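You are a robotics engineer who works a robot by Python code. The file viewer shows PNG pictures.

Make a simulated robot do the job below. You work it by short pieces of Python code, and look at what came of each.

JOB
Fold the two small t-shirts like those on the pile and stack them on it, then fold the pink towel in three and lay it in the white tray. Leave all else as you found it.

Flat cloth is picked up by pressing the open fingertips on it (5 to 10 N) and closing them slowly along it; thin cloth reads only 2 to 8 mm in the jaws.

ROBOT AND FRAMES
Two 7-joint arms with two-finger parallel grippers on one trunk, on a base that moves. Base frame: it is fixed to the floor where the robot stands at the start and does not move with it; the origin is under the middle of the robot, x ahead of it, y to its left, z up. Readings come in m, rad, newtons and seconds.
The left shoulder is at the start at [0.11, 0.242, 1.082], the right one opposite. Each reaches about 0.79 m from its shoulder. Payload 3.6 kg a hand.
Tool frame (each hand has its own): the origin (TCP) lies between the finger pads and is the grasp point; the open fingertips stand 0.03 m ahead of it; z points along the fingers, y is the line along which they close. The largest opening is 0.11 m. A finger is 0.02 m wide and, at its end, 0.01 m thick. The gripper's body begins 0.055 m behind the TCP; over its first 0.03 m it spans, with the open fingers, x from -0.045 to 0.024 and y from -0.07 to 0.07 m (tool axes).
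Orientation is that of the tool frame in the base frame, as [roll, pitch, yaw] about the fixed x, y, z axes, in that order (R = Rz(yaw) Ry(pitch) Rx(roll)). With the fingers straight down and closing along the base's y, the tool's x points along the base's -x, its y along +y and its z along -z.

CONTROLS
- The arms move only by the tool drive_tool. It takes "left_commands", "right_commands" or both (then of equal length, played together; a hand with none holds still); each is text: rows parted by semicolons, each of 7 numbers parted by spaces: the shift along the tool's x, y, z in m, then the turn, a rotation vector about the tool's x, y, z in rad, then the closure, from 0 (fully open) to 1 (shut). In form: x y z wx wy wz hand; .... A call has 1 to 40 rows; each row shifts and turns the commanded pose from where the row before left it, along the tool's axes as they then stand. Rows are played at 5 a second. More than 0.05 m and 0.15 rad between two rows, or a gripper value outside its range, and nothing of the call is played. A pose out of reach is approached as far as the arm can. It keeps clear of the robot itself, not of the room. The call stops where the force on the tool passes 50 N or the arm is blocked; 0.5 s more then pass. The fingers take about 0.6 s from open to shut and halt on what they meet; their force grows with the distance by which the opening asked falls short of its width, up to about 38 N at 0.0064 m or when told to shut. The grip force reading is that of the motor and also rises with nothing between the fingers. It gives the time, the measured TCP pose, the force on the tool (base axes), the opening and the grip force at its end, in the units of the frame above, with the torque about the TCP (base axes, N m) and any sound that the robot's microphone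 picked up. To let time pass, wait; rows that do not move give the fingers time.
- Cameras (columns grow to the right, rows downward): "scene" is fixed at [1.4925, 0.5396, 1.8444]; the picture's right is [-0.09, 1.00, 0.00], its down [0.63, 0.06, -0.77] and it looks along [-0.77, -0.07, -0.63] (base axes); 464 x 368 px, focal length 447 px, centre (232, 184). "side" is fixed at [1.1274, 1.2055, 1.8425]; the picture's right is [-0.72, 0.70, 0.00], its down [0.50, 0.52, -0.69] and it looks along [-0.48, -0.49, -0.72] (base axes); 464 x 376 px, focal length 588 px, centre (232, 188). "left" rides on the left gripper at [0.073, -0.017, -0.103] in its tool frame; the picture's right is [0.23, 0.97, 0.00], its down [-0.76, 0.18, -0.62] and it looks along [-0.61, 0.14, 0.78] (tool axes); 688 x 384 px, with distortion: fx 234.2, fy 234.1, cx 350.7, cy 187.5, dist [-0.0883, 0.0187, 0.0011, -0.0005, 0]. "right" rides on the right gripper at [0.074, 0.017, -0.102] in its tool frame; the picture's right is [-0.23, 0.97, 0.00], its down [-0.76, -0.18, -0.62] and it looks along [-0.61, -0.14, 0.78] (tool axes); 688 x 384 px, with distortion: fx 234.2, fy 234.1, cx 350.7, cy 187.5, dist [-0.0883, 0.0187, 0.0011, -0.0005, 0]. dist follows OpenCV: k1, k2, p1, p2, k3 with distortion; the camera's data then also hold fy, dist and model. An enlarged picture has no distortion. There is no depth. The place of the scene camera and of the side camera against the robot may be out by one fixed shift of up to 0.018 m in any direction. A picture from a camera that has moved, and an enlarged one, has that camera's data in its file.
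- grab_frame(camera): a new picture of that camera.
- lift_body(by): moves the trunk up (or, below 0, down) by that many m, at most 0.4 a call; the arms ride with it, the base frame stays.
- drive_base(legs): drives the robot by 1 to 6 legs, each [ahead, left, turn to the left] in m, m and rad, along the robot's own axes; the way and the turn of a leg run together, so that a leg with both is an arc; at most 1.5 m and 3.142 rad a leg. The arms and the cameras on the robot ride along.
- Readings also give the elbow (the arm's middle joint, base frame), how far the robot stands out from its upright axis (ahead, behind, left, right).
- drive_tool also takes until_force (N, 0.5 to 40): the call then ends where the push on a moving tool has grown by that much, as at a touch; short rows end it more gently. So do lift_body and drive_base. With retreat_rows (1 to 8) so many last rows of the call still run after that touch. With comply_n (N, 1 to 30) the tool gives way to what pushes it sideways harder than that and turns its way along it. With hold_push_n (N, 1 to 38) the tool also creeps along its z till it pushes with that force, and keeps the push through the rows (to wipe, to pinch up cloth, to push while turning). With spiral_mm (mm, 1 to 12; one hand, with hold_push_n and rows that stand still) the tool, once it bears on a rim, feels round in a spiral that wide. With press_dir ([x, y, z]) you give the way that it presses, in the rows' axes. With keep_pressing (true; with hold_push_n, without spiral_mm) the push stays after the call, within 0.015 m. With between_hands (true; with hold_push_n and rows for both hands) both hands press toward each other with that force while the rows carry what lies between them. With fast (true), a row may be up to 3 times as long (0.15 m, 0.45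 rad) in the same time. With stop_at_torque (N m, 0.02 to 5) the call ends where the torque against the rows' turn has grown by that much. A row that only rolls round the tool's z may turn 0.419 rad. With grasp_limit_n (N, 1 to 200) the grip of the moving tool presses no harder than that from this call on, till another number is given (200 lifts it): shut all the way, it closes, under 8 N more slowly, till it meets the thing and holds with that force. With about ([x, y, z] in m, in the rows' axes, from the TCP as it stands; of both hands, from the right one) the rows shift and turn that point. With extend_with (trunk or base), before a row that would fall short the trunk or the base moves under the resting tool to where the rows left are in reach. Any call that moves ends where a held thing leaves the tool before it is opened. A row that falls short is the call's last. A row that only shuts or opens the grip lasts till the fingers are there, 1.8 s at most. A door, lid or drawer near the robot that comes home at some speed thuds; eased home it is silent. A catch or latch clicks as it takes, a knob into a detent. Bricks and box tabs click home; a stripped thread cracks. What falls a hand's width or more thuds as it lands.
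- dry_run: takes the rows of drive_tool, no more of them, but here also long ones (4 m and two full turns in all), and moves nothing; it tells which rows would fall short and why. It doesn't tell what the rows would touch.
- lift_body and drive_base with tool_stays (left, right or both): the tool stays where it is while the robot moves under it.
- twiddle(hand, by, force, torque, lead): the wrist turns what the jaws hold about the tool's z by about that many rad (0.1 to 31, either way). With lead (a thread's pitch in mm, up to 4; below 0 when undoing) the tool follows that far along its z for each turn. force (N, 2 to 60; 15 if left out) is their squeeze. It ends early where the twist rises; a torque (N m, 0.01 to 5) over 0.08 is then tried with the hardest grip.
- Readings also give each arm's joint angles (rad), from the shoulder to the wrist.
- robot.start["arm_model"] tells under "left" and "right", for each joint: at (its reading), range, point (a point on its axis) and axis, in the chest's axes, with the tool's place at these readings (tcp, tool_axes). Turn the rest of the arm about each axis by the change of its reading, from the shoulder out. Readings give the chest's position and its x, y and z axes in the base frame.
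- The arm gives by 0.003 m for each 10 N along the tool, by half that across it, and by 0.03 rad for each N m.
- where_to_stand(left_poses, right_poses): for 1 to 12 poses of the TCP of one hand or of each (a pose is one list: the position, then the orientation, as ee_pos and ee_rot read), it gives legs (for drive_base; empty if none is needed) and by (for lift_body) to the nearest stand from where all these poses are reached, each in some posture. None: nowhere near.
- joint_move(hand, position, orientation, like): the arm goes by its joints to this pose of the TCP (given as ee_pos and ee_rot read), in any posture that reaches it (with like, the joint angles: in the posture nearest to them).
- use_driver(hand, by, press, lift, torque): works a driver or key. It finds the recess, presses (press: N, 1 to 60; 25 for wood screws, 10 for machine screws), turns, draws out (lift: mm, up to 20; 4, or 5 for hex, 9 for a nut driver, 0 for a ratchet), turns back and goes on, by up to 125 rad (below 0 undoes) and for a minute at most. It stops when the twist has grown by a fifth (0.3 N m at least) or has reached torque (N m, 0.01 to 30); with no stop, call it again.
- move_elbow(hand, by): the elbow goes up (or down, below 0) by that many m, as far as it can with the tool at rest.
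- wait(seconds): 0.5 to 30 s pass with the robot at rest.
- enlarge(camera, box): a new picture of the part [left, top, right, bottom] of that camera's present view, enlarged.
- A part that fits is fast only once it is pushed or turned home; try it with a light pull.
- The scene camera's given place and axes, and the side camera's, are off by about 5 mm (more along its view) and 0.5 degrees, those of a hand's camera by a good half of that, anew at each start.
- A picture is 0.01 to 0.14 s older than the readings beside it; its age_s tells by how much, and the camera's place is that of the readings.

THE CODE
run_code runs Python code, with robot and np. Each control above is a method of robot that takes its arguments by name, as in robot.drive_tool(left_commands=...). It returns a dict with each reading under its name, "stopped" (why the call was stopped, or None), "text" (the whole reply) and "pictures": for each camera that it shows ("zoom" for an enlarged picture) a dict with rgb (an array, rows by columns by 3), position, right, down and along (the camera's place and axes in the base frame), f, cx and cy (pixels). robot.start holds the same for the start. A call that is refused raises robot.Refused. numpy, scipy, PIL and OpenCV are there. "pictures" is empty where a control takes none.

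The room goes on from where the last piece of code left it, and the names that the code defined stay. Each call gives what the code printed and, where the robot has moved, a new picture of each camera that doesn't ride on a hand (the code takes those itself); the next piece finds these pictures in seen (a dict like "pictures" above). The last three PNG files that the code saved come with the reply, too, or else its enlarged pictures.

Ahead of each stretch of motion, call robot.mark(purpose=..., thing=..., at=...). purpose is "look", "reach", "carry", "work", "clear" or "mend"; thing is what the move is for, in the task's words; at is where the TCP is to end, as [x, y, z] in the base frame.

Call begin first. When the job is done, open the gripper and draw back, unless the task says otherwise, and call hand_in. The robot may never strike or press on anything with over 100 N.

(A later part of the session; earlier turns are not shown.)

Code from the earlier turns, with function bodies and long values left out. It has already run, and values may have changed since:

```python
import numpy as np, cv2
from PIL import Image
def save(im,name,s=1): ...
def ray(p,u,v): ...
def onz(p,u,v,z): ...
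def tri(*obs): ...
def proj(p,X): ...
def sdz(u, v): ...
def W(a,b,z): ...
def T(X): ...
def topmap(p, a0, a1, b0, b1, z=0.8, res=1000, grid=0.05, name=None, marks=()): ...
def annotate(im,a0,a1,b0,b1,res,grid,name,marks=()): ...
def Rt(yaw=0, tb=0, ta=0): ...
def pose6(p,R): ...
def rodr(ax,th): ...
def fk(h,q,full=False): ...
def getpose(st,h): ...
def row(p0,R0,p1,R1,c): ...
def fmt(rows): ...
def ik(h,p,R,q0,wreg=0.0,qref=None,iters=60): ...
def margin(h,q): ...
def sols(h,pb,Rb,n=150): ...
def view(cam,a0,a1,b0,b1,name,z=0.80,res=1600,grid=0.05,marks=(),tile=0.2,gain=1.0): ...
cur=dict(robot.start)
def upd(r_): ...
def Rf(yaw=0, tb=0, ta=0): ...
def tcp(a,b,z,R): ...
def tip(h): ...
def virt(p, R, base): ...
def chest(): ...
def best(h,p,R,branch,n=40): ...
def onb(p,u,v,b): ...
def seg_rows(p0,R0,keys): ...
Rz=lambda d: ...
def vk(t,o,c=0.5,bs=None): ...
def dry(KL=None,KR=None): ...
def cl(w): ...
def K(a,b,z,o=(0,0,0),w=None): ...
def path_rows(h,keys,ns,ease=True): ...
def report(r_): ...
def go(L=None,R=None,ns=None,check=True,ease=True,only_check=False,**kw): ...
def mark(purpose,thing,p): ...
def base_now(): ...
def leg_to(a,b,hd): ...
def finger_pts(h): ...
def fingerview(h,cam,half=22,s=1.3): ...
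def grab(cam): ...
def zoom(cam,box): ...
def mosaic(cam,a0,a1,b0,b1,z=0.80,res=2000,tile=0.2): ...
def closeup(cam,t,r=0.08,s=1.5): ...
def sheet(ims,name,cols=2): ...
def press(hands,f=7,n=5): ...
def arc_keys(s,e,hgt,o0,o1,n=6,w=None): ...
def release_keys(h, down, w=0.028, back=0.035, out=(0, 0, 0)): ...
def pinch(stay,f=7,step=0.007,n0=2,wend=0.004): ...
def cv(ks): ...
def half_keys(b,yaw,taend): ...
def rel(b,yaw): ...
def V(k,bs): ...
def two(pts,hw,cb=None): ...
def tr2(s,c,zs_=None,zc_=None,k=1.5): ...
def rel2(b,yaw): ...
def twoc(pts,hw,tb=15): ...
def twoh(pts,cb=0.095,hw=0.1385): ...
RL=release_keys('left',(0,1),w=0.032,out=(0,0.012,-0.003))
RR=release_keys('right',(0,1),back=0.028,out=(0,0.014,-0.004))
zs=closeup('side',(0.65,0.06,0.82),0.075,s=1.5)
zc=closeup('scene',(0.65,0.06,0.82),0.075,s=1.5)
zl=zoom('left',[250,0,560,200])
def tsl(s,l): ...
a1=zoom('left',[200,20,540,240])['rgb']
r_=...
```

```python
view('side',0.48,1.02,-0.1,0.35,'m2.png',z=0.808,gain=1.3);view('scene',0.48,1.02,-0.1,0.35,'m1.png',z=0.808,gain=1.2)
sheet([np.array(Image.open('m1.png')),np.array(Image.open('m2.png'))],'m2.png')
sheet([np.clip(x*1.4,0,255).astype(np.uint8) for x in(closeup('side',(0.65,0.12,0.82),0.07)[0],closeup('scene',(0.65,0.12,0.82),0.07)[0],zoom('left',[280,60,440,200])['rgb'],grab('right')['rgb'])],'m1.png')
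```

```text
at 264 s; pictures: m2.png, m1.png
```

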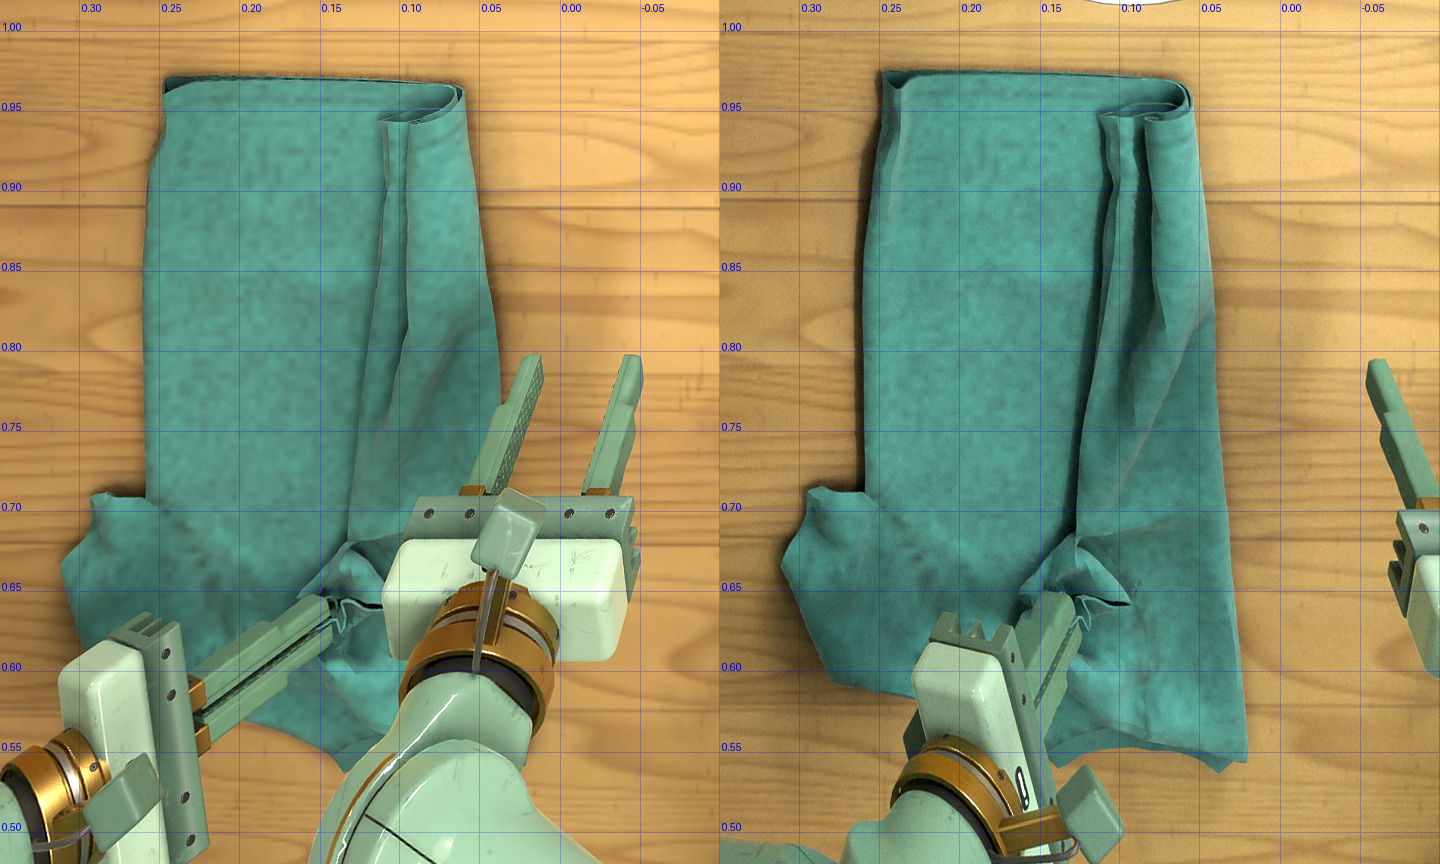

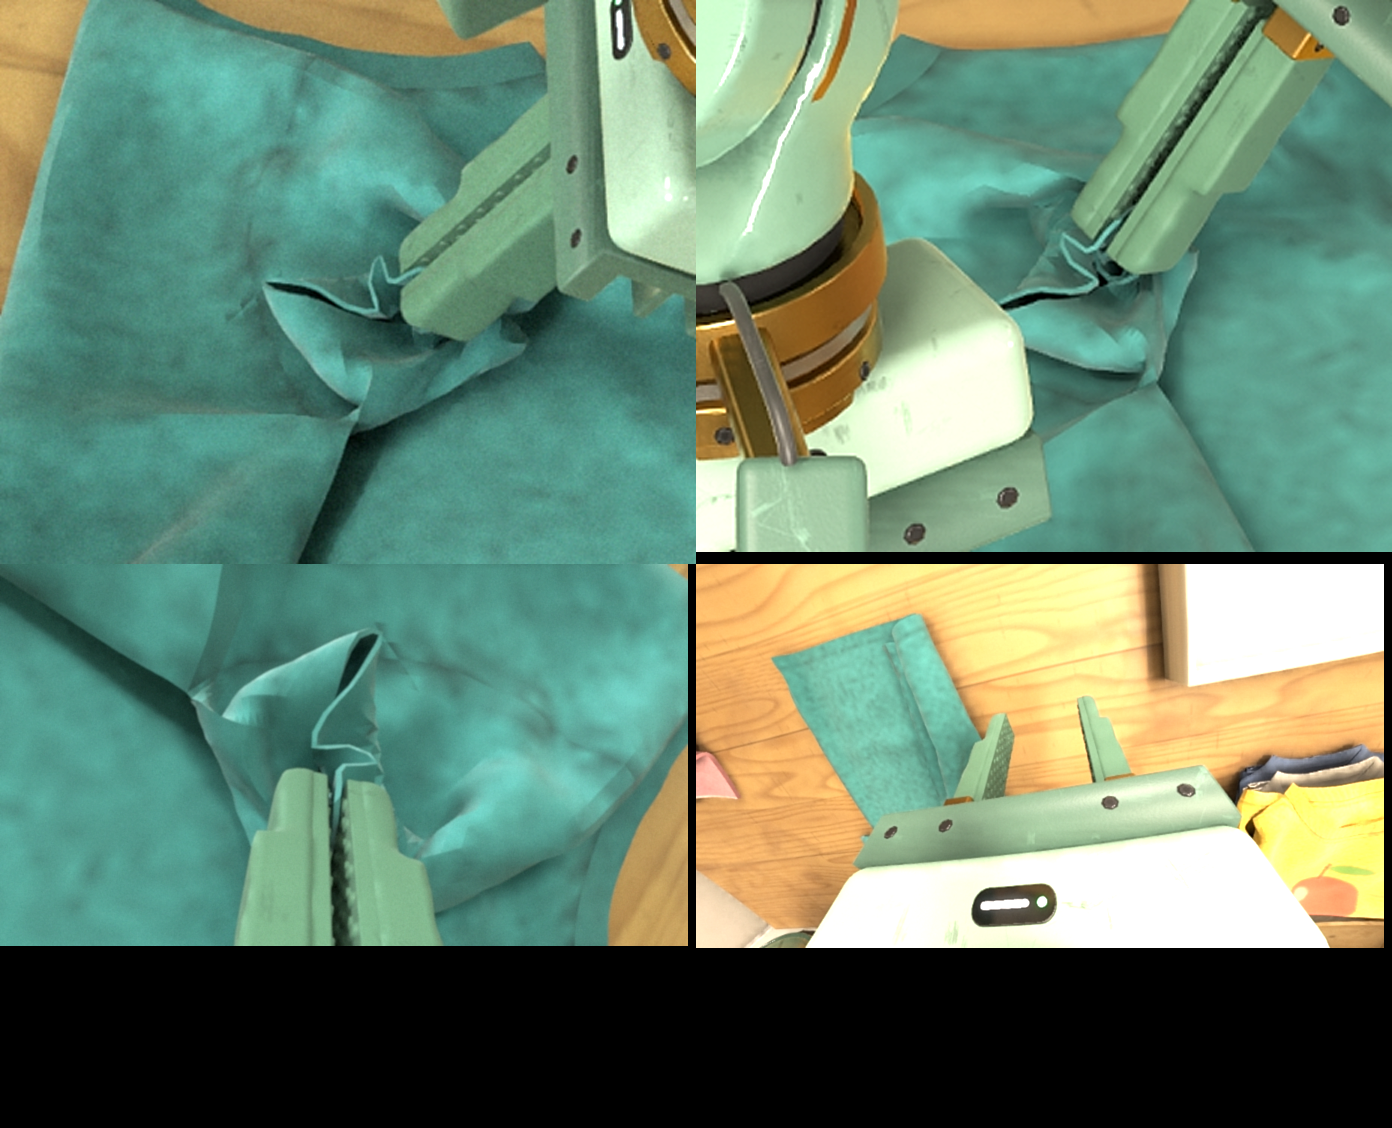

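```python
mark('mend','teal t-shirt',tcp(0.672,-0.11,0.815,Rf(-60,-20,0)))
KL=[K(0.658,0.105,0.885,(-70,-28,0),w=0),K(0.665,0.02,0.915,(-66,-20,0)),K(0.67,-0.065,0.875,(-62,-18,0)),K(0.672,-0.112,0.816,(-60,-18,0))]
KR=[K(0.88,-0.07,0.91,(0,0,17)),K(0.90,-0.085,0.91,(0,0,20)),K(0.915,-0.085,0.91,(0,0,20)),K(0.93,-0.07,0.90,(0,0,20))]
r_=go(L=KL,R=KR,ns=[4,5,5,4])
view('side',0.48,1.02,-0.17,0.35,'m2.png',z=0.808,gain=1.3,res=1300);view('scene',0.48,1.02,-0.17,0.35,'m1.png',z=0.808,gain=1.2,res=1300)
sheet([np.array(Image.open('m1.png')),np.array(Image.open('m2.png'))],'m2.png')
sheet([grab('left')['rgb'],grab('right')['rgb']],'m1.png')
```

```text
t=268.3 stopped: None
  left tip [ 0.6719 -0.1125  0.8172] open 0.0031 grip 18.0 F [ 1.3  0.1 -0.3] q [ 1.36 -0.19 -1.27  1.43  1.67 -1.86 -2.12]
  right tip [ 0.9299 -0.0697  0.9   ] open 0.0454 grip 0.0 F [-0.3 -0.4  0.9] q [ 1.96  0.42 -1.74  1.26 -2.11  1.52  0.44]
  > left joints allow a turn about the tool's z of: [0.873, -5.236]
  > right joints allow a turn about the tool's z of: [2.793, -3.491]
at 268 s; pictures: scene, side, m2.png, m1.png
```

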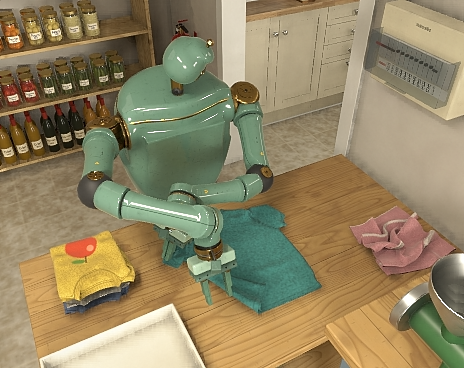

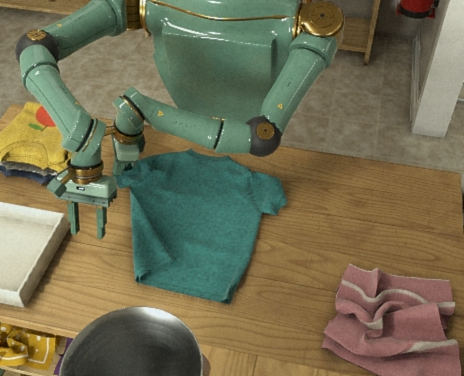

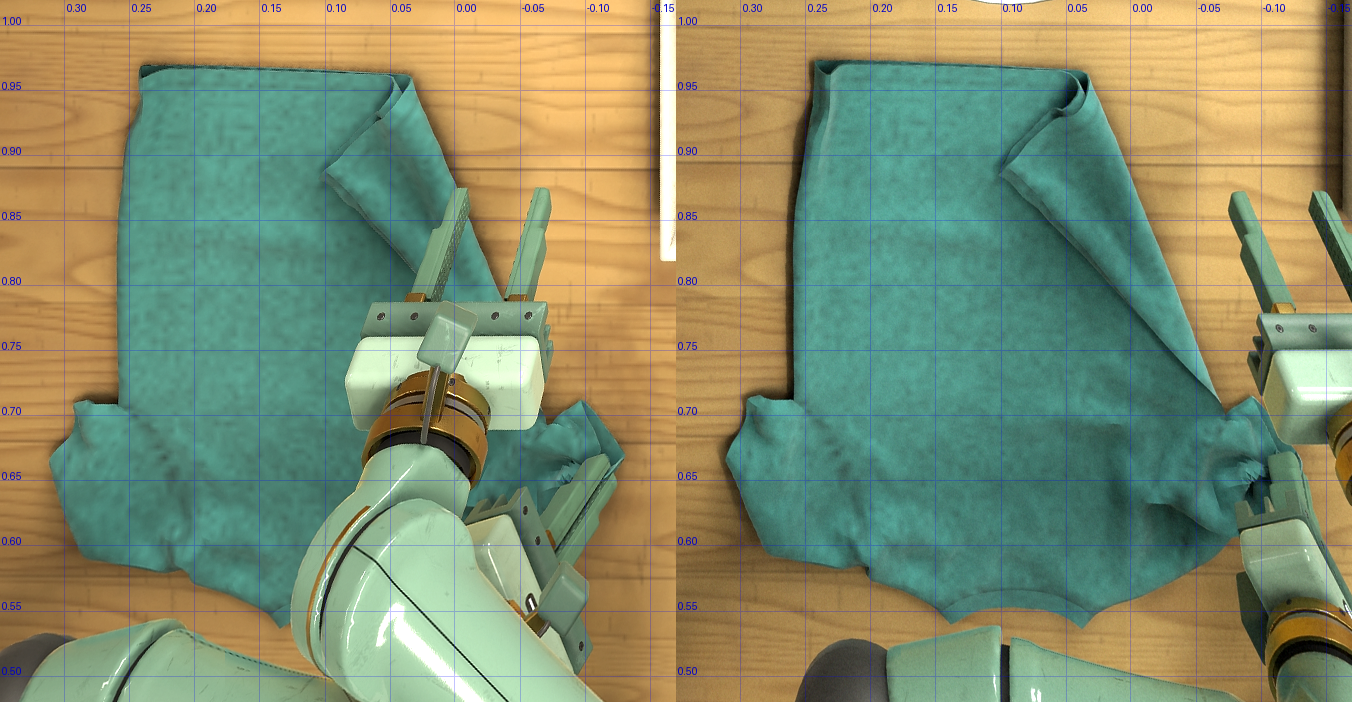

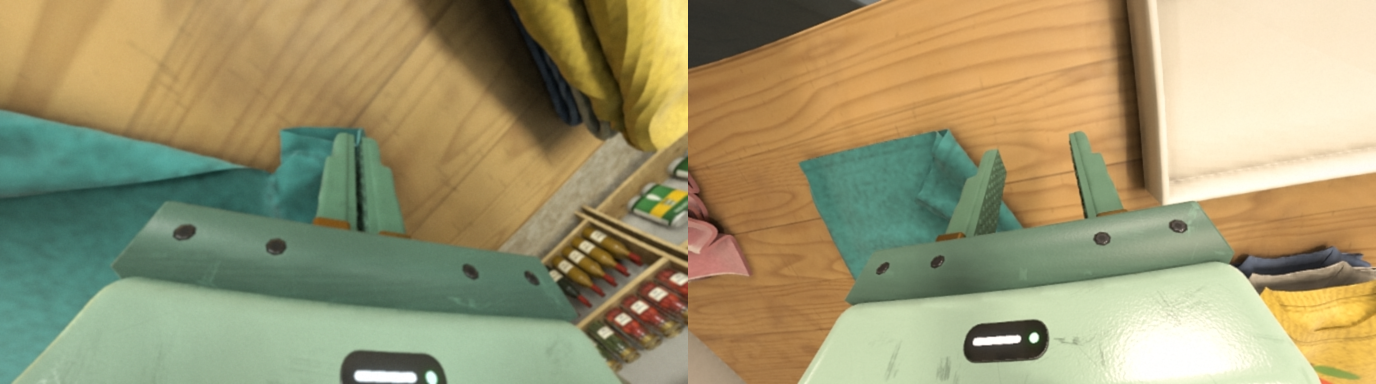

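```python
r_=go(L=[K(0.672,-0.114,0.817,(-60,-18,0),w=0.035),K(0.655,-0.10,0.87,(-35,-12,0),w=0.04),K(0.63,-0.10,0.885,(-10,-8,0))],R=[K(0.925,-0.04,0.895,(0,0,20)),K(0.905,0.03,0.88,(-15,0,18)),K(0.895,0.07,0.87,(-30,0,18))],ns=[3,5,5])
zs=closeup('side',(0.90,0.07,0.815),0.07);zc=closeup('scene',(0.90,0.07,0.815),0.07);zr=zoom('right',[200,0,520,220])
sheet([np.clip(x*1.3,0,255).astype(np.uint8) for x in(zs[0],zc[0],zr['rgb'],zoom('left',[200,0,520,220])['rgb'])],'a.png')
a=topmap(zr,0.80,1.0,-0.02,0.18,z=0.813,res=3400,grid=0.02,name='m1.png');b=topmap(zoom('left',[170,0,560,260]),0.55,0.75,-0.18,0.02,z=0.81,res=3400,grid=0.02,name='m1.png');sheet([a,b],'m1.png')
```

```text
t=272.0 stopped: None
  left tip [ 0.6301 -0.1002  0.885 ] open 0.0391 grip 0.0 F [ 0.8 -0.  -0.2] q [ 1.43 -0.33 -1.15  1.47  2.04 -2.45 -0.76]
  right tip [0.8951 0.0697 0.8694] open 0.0454 grip 0.0 F [-0.3 -0.3  0.4] q [ 1.88  0.1  -1.69  1.15 -2.23  1.6   1.13]
  > left joints allow a turn about the tool's z of: [0.349, 0.0]
  > right joints allow a turn about the tool's z of: [0.698, 0.0]
at 272 s; pictures: scene, side, a.png, m1.png
```

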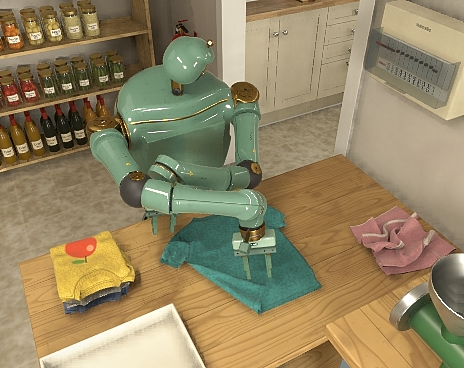

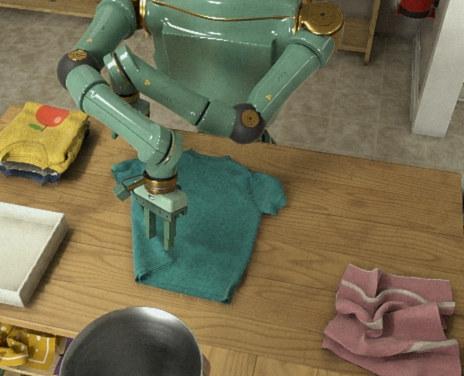

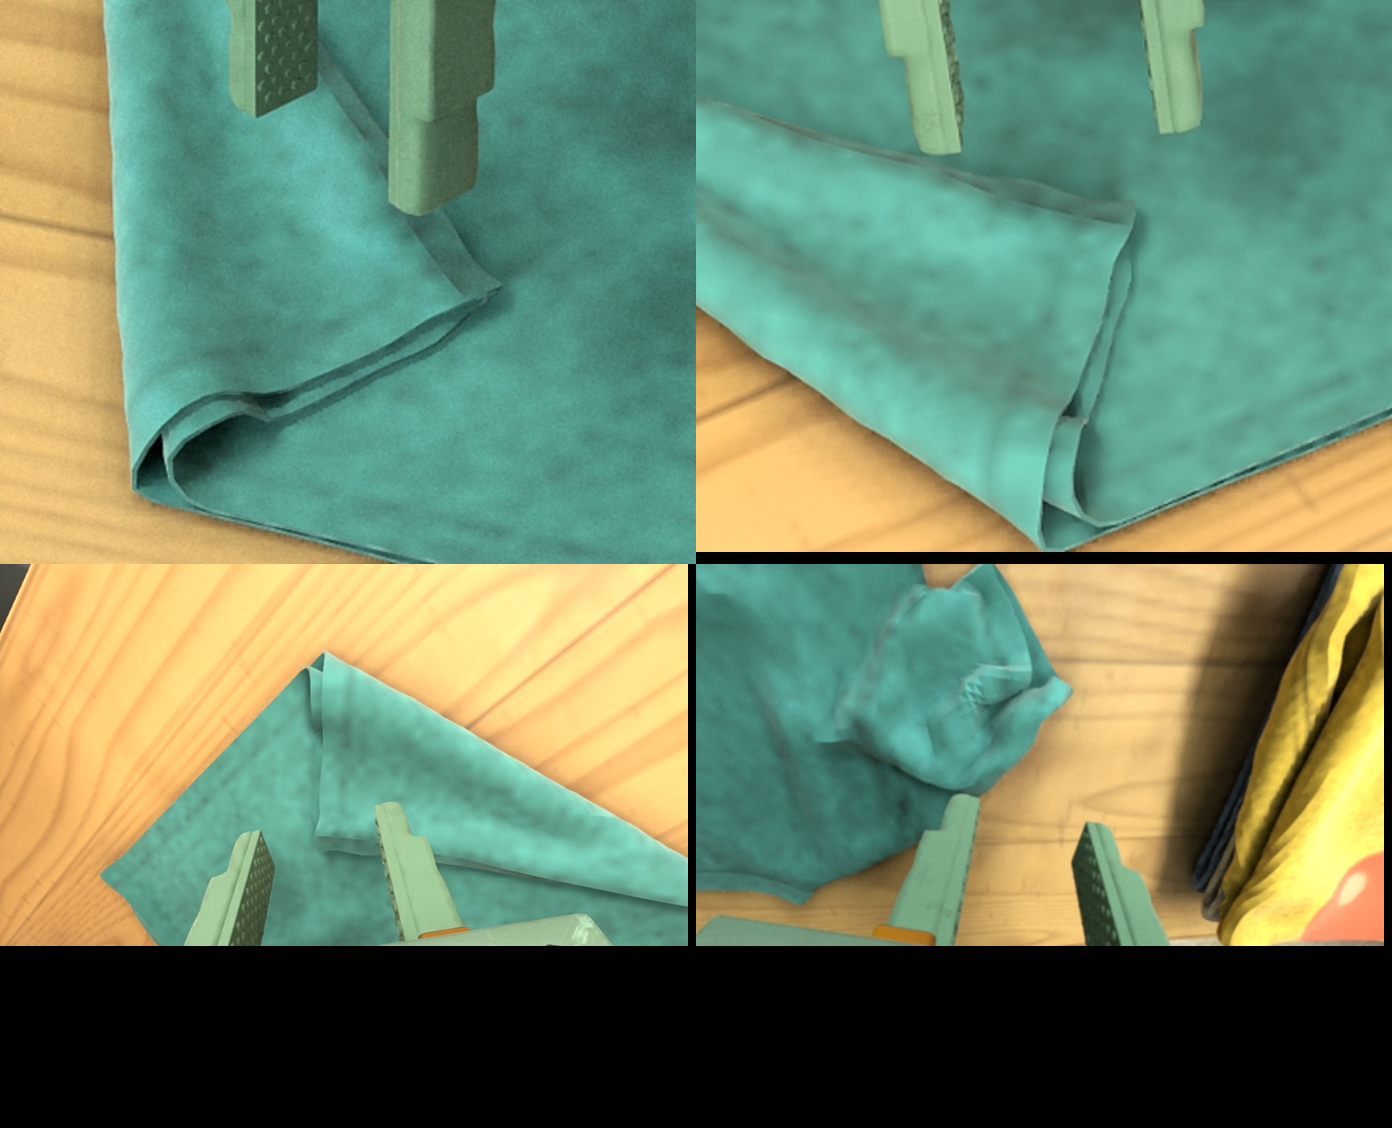

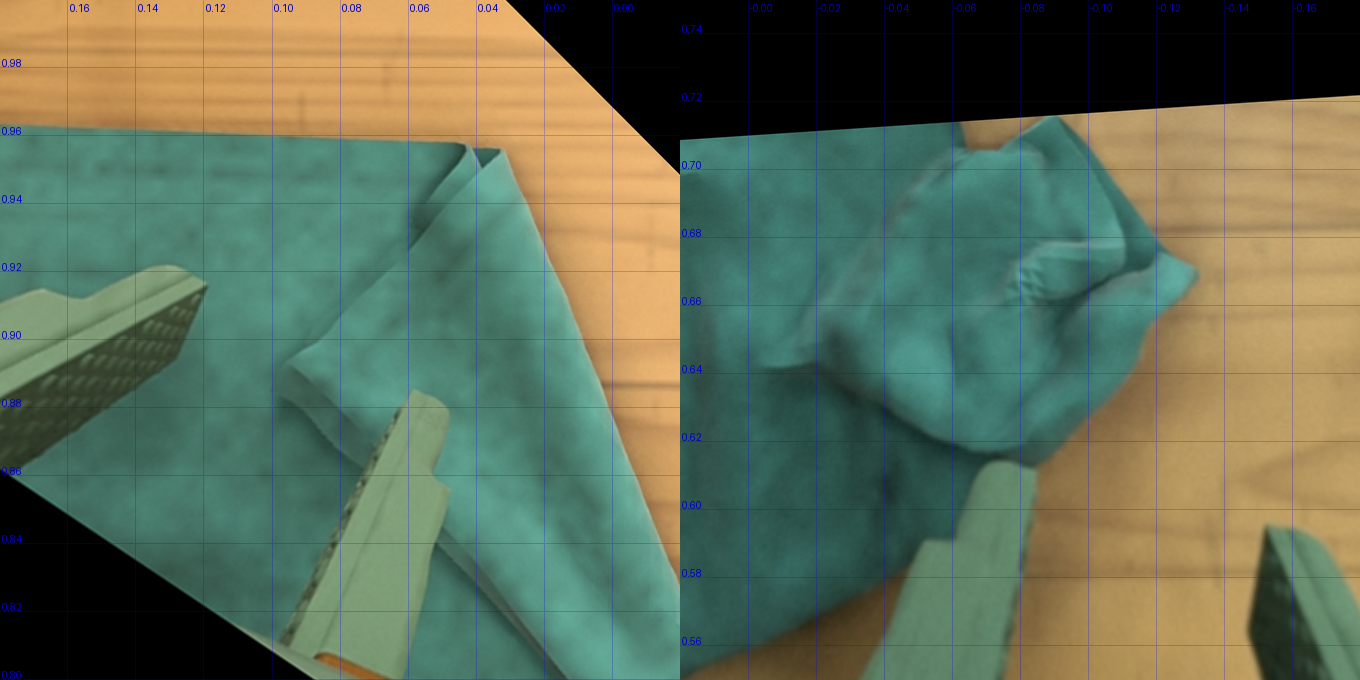

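```python
bs=(0.245,0.025,0)
KL=[K(0.64,-0.12,0.87,(-10,-5,0)),K(0.662,-0.128,0.805,(-15,0,0)),K(0.645,-0.14,0.83,(-20,-10,0)),K(0.645,0.0,0.92,(0,-15,0)),K(0.645,0.13,0.82,(15,-33,0))]
KR=[K(0.88,0.08,0.85,(20,10,12)),K(0.8744,0.0826,0.806,(45,10,10)),K(0.945,-0.04,0.83,(0,5,20)),K(0.946,0.01,0.86,(0,-5,27)),K(0.946,0.055,0.817,(0,-16,34))]
dry([V(k,bs) for k in KL],[V(k,bs) for k in KR])
print(T(cur['left_elbow']),T(cur['right_elbow']))
```

```text
left hand would fall short: row 2 (row 2: the arm would meet the other arm; short by 0.059 m and 0.105 rad; another posture of the arm reaches the last pose; with extend_with the robot looks for a place from which the rows are in reach)
right hand would fall short: row 2 (row 2: the arm would meet the other arm; short by 0.04 m and 0.401 rad; the last pose is in reach with the trunk moved by -0.15 m; with extend_with the robot looks for a place from which the rows are in reach)
[0.6136 0.194  0.985 ] [ 0.6583 -0.1653  1.0991]
at 272 s; pictures: scene, side
```

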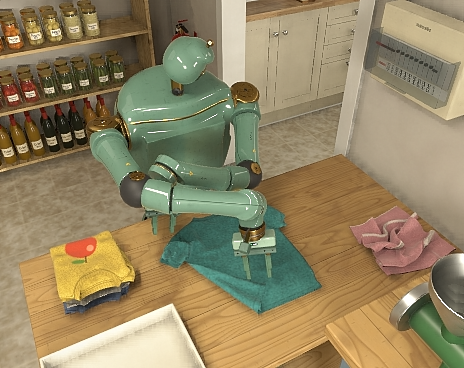

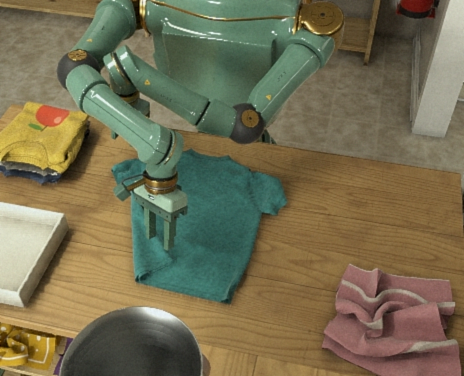

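```python
KL=[K(0.60,0.03,0.89,(0,-5,0)),K(0.60,0.03,0.89,(0,-5,0)),K(0.60,0.03,0.89,(0,-5,0))]
KR=[K(0.88,0.08,0.85,(20,10,12)),K(0.8744,0.0826,0.806,(45,10,10)),K(0.945,-0.045,0.83,(0,15,20))]
dry(cv(KL),cv(KR))
for bs in ((0.245,0.025,0),(0.24,0.0,0)):
    KL=[K(0.60,0.03,0.89,(0,-5,0)),K(0.64,-0.12,0.87,(-10,-5,0)),K(0.662,-0.128,0.805,(-15,0,0)),K(0.645,-0.14,0.83,(-20,-10,0)),K(0.645,0.0,0.92,(0,-15,0)),K(0.645,0.13,0.82,(15,-33,0))]
    KR=[K(0.945,-0.045,0.83,(0,15,20))]*4+[K(0.946,0.01,0.86,(0,-2,27)),K(0.946,0.055,0.817,(0,-12,36))]
    dry([V(k,bs) for k in KL],[V(k,bs) for k in KR])
```

```text
every row is in reach
every row is in reach
every row is in reach
at 272 s; pictures: scene, side
```

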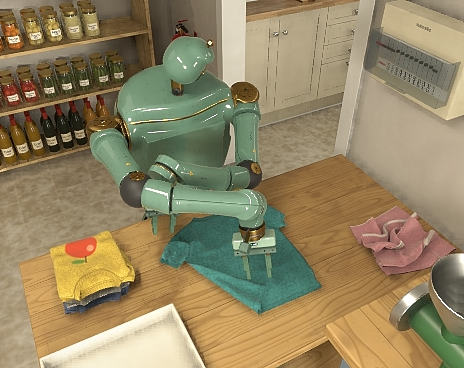

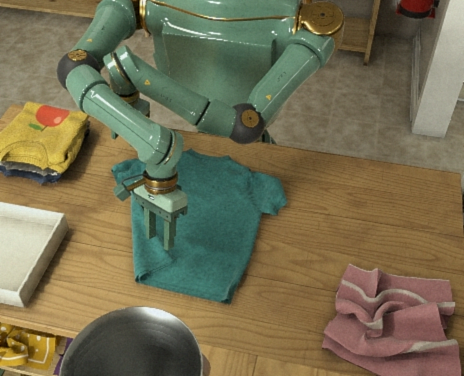

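```python
mark('mend','teal t-shirt',tcp(0.8744,0.0826,0.806,Rf(45,10,10)))
r_=go(L=[K(0.605,0.0,0.89,(0,-5,0)),K(0.60,0.03,0.89,(0,-5,0))],R=[K(0.878,0.08,0.85,(30,8,12),w=0.04),K(0.8744,0.0826,0.811,(45,9,9))],ns=[9,5])
if r_:
    a1=zoom('right',[220,40,480,220])['rgb']
    r_=pinch({'right':(0.7,-0.71)},f=2.5,n0=3)
    sheet([np.clip(x*1.2,0,255).astype(np.uint8) for x in(a1,zoom('right',[220,40,480,220])['rgb'],closeup('side',(0.89,0.07,0.815),0.06)[0],closeup('scene',(0.89,0.07,0.815),0.06)[0])],'a.png')
```

```text
t=275.3 stopped: None
  left tip [0.5998 0.0296 0.8894] open 0.0391 grip 0.1 F [ 0.9 -0.2  0.5] q [ 1.59  0.09 -1.3   2.01  2.25 -2.27 -0.46]
  right tip [0.8749 0.0828 0.8112] open 0.0394 grip 0.1 F [-0.8 -0.5  0.3] q [ 1.8   0.12 -1.75  1.11 -1.96  1.4  -0.19]
  > left joints allow a turn about the tool's z of: [2.967, -4.712]
  > right joints allow a turn about the tool's z of: [3.491, -2.793]
t=277.5 stopped: None
  left tip [0.5998 0.0296 0.8895] open 0.0391 grip 0.1 F [ 1.1 -0.2  0.4] q [ 1.59  0.09 -1.3   2.01  2.25 -2.27 -0.46]
  right tip [0.8877 0.0703 0.8077] open 0.0030 grip 37.9 F [-0.8 -0.2  1.7] q [ 1.79  0.12 -1.74  1.04 -1.94  1.4  -0.26]
  > right joints allow a turn about the tool's z of: [3.491, -2.793]
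at 278 s; pictures: scene, side, a.png
```

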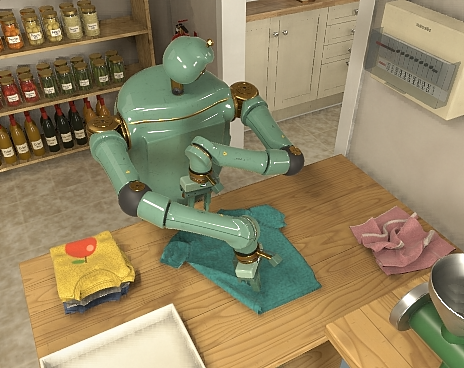

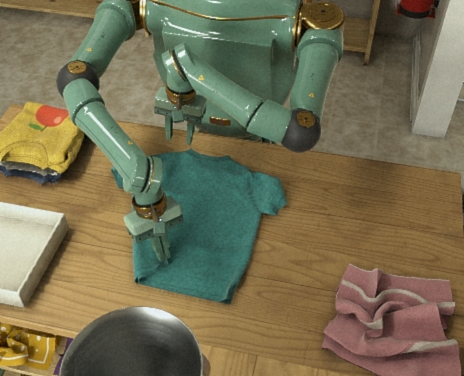

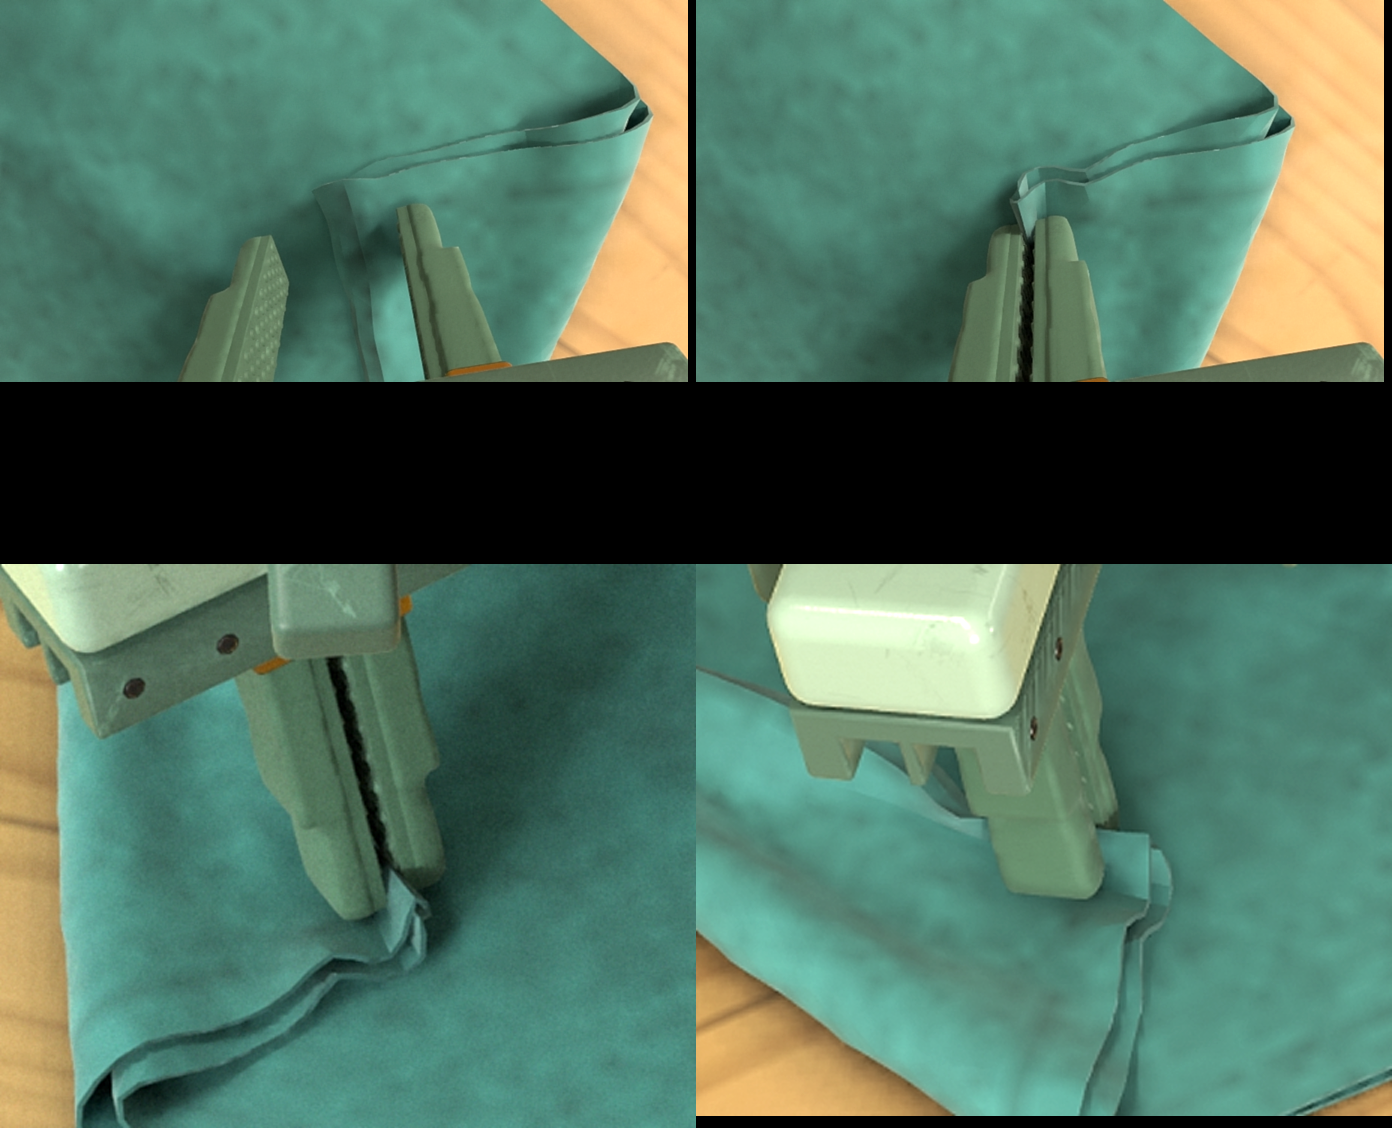

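```python
KR=arc_keys(tip('right'),(0.939,-0.050,0.820),0.062,(45,9,9),(0,15,20),n=4,w=0)
r_=go(R=KR,ns=[3,3,3,3])
if r_:
    mark('reach','teal t-shirt',tcp(0.662,-0.128,0.806,Rf()))
    r_=upd(robot.drive_base(legs=[leg_to(0.245,0.025,0)],tool_stays='right'));report(r_);print(base_now())
    r_=go(L=[K(0.635,-0.118,0.87,(-10,-3,0),w=0.042)],ns=[6])
view('side',0.48,1.02,-0.17,0.35,'m2.png',z=0.808,gain=1.3,res=1300);view('scene',0.48,1.02,-0.17,0.35,'m1.png',z=0.808,gain=1.2,res=1300)
sheet([np.array(Image.open('m1.png')),np.array(Image.open('m2.png'))],'m2.png')
b=topmap(zoom('left',[130,0,560,260]),0.55,0.75,-0.19,0.01,z=0.81,res=3400,grid=0.02,name='m1.png');sheet([b,np.clip(closeup('side',(0.65,-0.09,0.815),0.07)[0]*1.4,0,255).astype(np.uint8)],'m1.png')
```

```text
t=280.3 stopped: None
  left tip [0.5997 0.0298 0.8899] open 0.0391 grip 0.1 F [ 0.7  0.  -0.2] q [ 1.59  0.09 -1.3   2.01  2.25 -2.27 -0.46]
  right tip [ 0.9394 -0.0507  0.8202] open 0.0030 grip 38.2 F [-0.6  0.2  0.5] q [ 1.71  0.47 -1.6   1.22 -2.03  1.21  0.44]
  > right joints allow a turn about the tool's z of: [2.967, -3.491]
t=282.2 stopped: None
  left tip [ 0.609  -0.0221  0.8898] open 0.0391 grip 0.0 F [0.4 0.  0.1] q [ 1.59  0.09 -1.3   2.01  2.25 -2.27 -0.46]
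  right tip [ 0.9396 -0.0494  0.8199] open 0.0030 grip 37.8 F [-0.4 -0.4  0.3] q [ 1.72  0.37 -1.61  1.22 -2.08  1.22  0.56]
[ 0.245   0.0281 -0.2841]
t=283.8 stopped: None
  left tip [ 0.6349 -0.1181  0.8701] open 0.0421 grip 0.0 F [0.7 0.6 0.3] q [ 1.52 -0.23 -1.29  1.55  2.13 -2.35 -0.76]
  right tip [ 0.9396 -0.0491  0.82  ] open 0.0030 grip 37.8 F [-0.5 -0.3  0.5] q [ 1.71  0.37 -1.61  1.22 -2.08  1.22  0.56]
  > left joints allow a turn about the tool's z of: [2.443, -4.712]
at 284 s; pictures: scene, side, m2.png, m1.png
```

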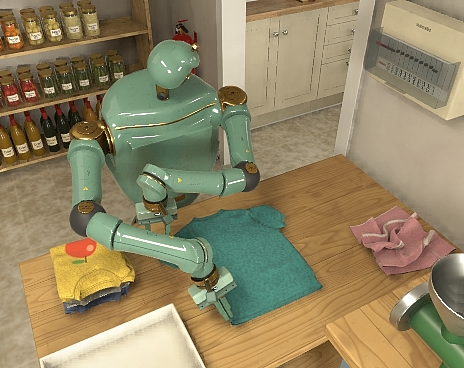

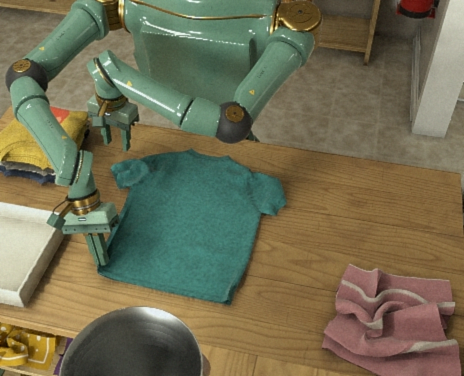

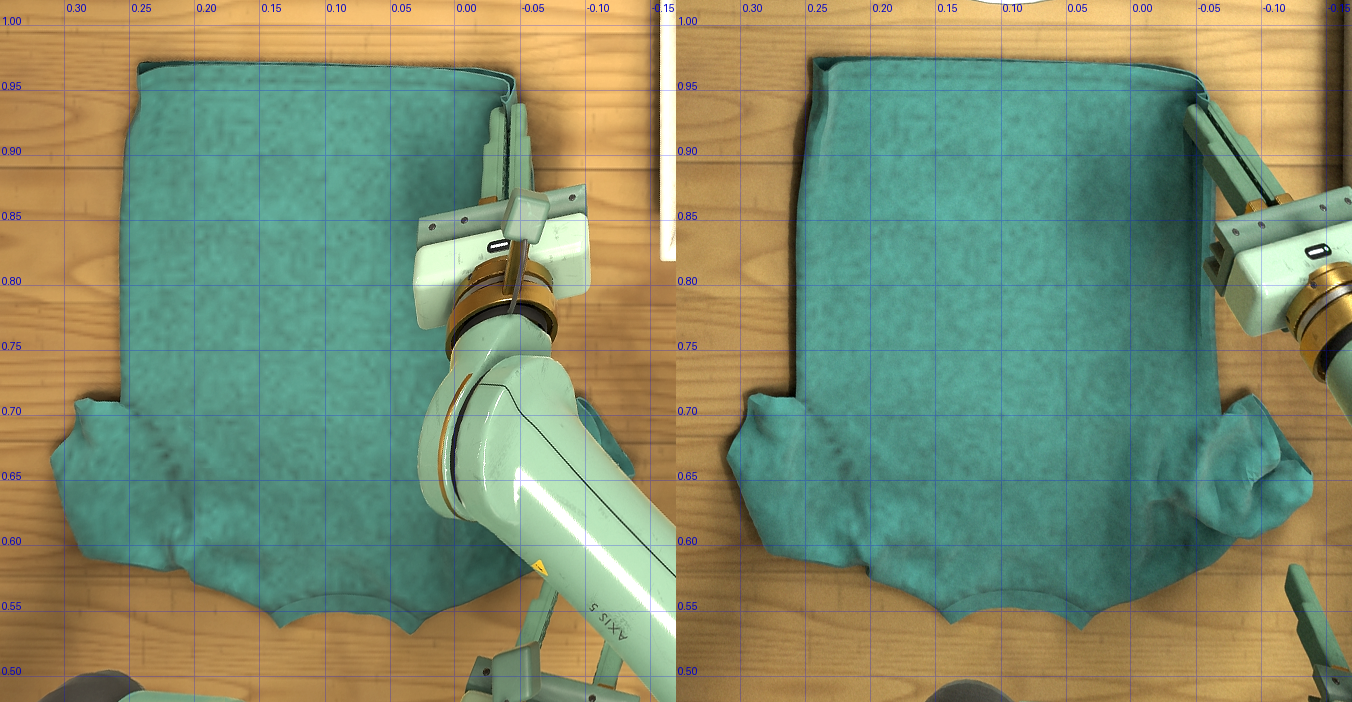

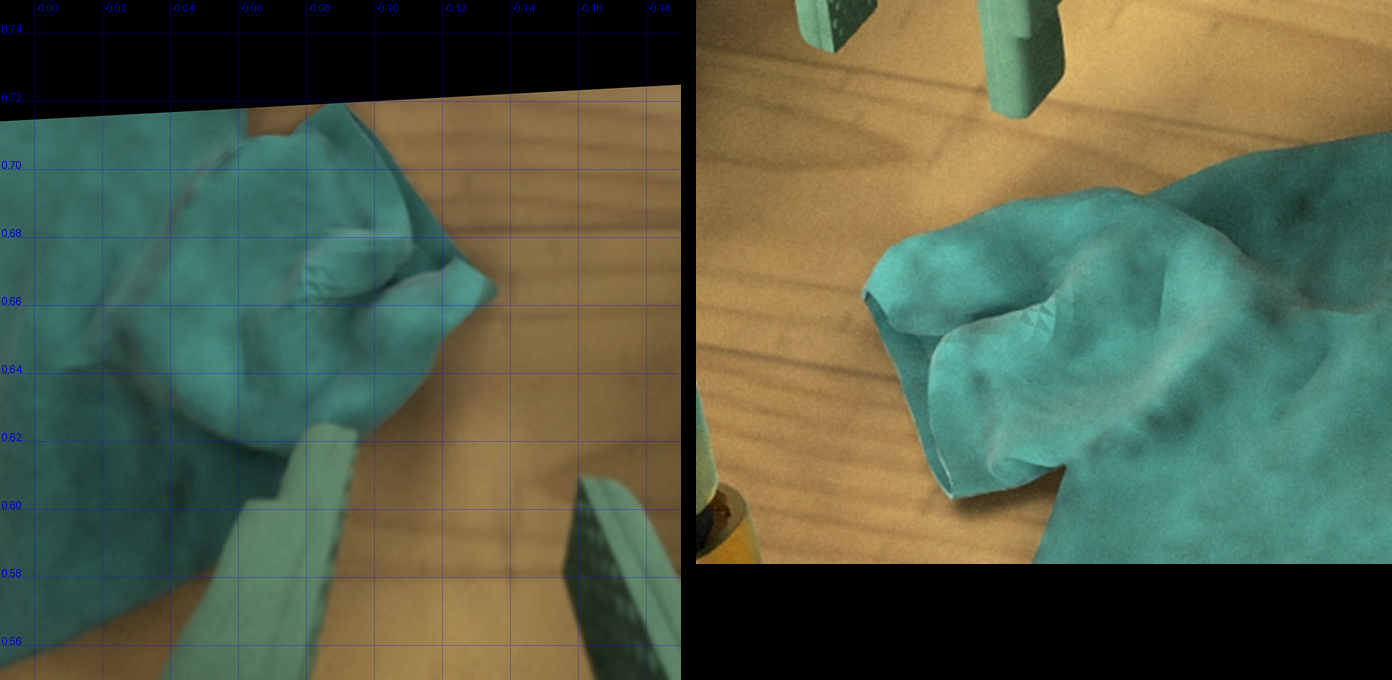

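```python
r_=go(L=[K(0.652,-0.132,0.84,(-10,0,0)),K(0.655,-0.133,0.81,(-10,0,0))],ns=[3,3])
if r_:
    a1=zoom('left',[200,20,540,240])['rgb']
    r_=pinch({'left':(0.17,0.98)},n0=4)
    a2=zoom('left',[200,20,540,240])['rgb']
    KL=arc_keys(tip('left'),(0.645,0.108,0.822),0.10,(-10,0,0),(10,-35,0),w=0)
    KR=arc_keys(tip('right'),(0.943,0.060,0.817),0.04,(0,15,20),(0,-12,36),w=0)
    mark('work','teal t-shirt',KL[-1][0])
    r_=go(L=KL,R=KR,ns=[4]*6)
    view('side',0.48,1.02,-0.1,0.35,'m2.png',z=0.808,gain=1.3);view('scene',0.48,1.02,-0.1,0.35,'m1.png',z=0.808,gain=1.2)
    sheet([np.array(Image.open('m1.png')),np.array(Image.open('m2.png'))],'m2.png')
    sheet([a1,a2,grab('left')['rgb'],grab('right')['rgb']],'m1.png')
```

```text
t=285.3 stopped: None
  left tip [ 0.6558 -0.1329  0.8101] open 0.0421 grip 0.1 F [0.6 0.3 0.4] q [ 1.42 -0.3  -1.35  1.35  1.92 -2.26 -0.95]
  right tip [ 0.9396 -0.0492  0.8199] open 0.0030 grip 38.2 F [-0.3 -0.3  0.5] q [ 1.71  0.37 -1.61  1.22 -2.08  1.22  0.56]
  > left joints allow a turn about the tool's z of: [2.269, -4.363]
t=287.6 stopped: None
  left tip [ 0.6581 -0.1153  0.8038] open 0.0028 grip 37.8 F [ 0.2 -1.7  6.4] q [ 1.41 -0.23 -1.36  1.42  1.92 -2.25 -0.95]
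  right tip [ 0.9394 -0.0493  0.8202] open 0.0030 grip 38.0 F [-0.4 -0.2  0.5] q [ 1.71  0.37 -1.61  1.22 -2.08  1.22  0.56]
  > left joints allow a turn about the tool's z of: [2.269, -4.538]
t=292.9 stopped: None
  left tip [0.6436 0.109  0.8188] open 0.0026 grip 37.9 F [ 1.8 -0.5 -1. ] q [ 0.75  0.68 -0.64  2.29  1.85 -1.86 -1.24]
  right tip [0.9426 0.0606 0.8162] open 0.0029 grip 37.6 F [-0.4  0.5  1. ] q [ 1.8  -0.2  -1.93  0.88 -2.47  1.46  0.87]
  > left joints allow a turn about the tool's z of: [2.094, -4.363]
  > right joints allow a turn about the tool's z of: [2.269, -4.014]
at 293 s; pictures: scene, side, m2.png, m1.png
```

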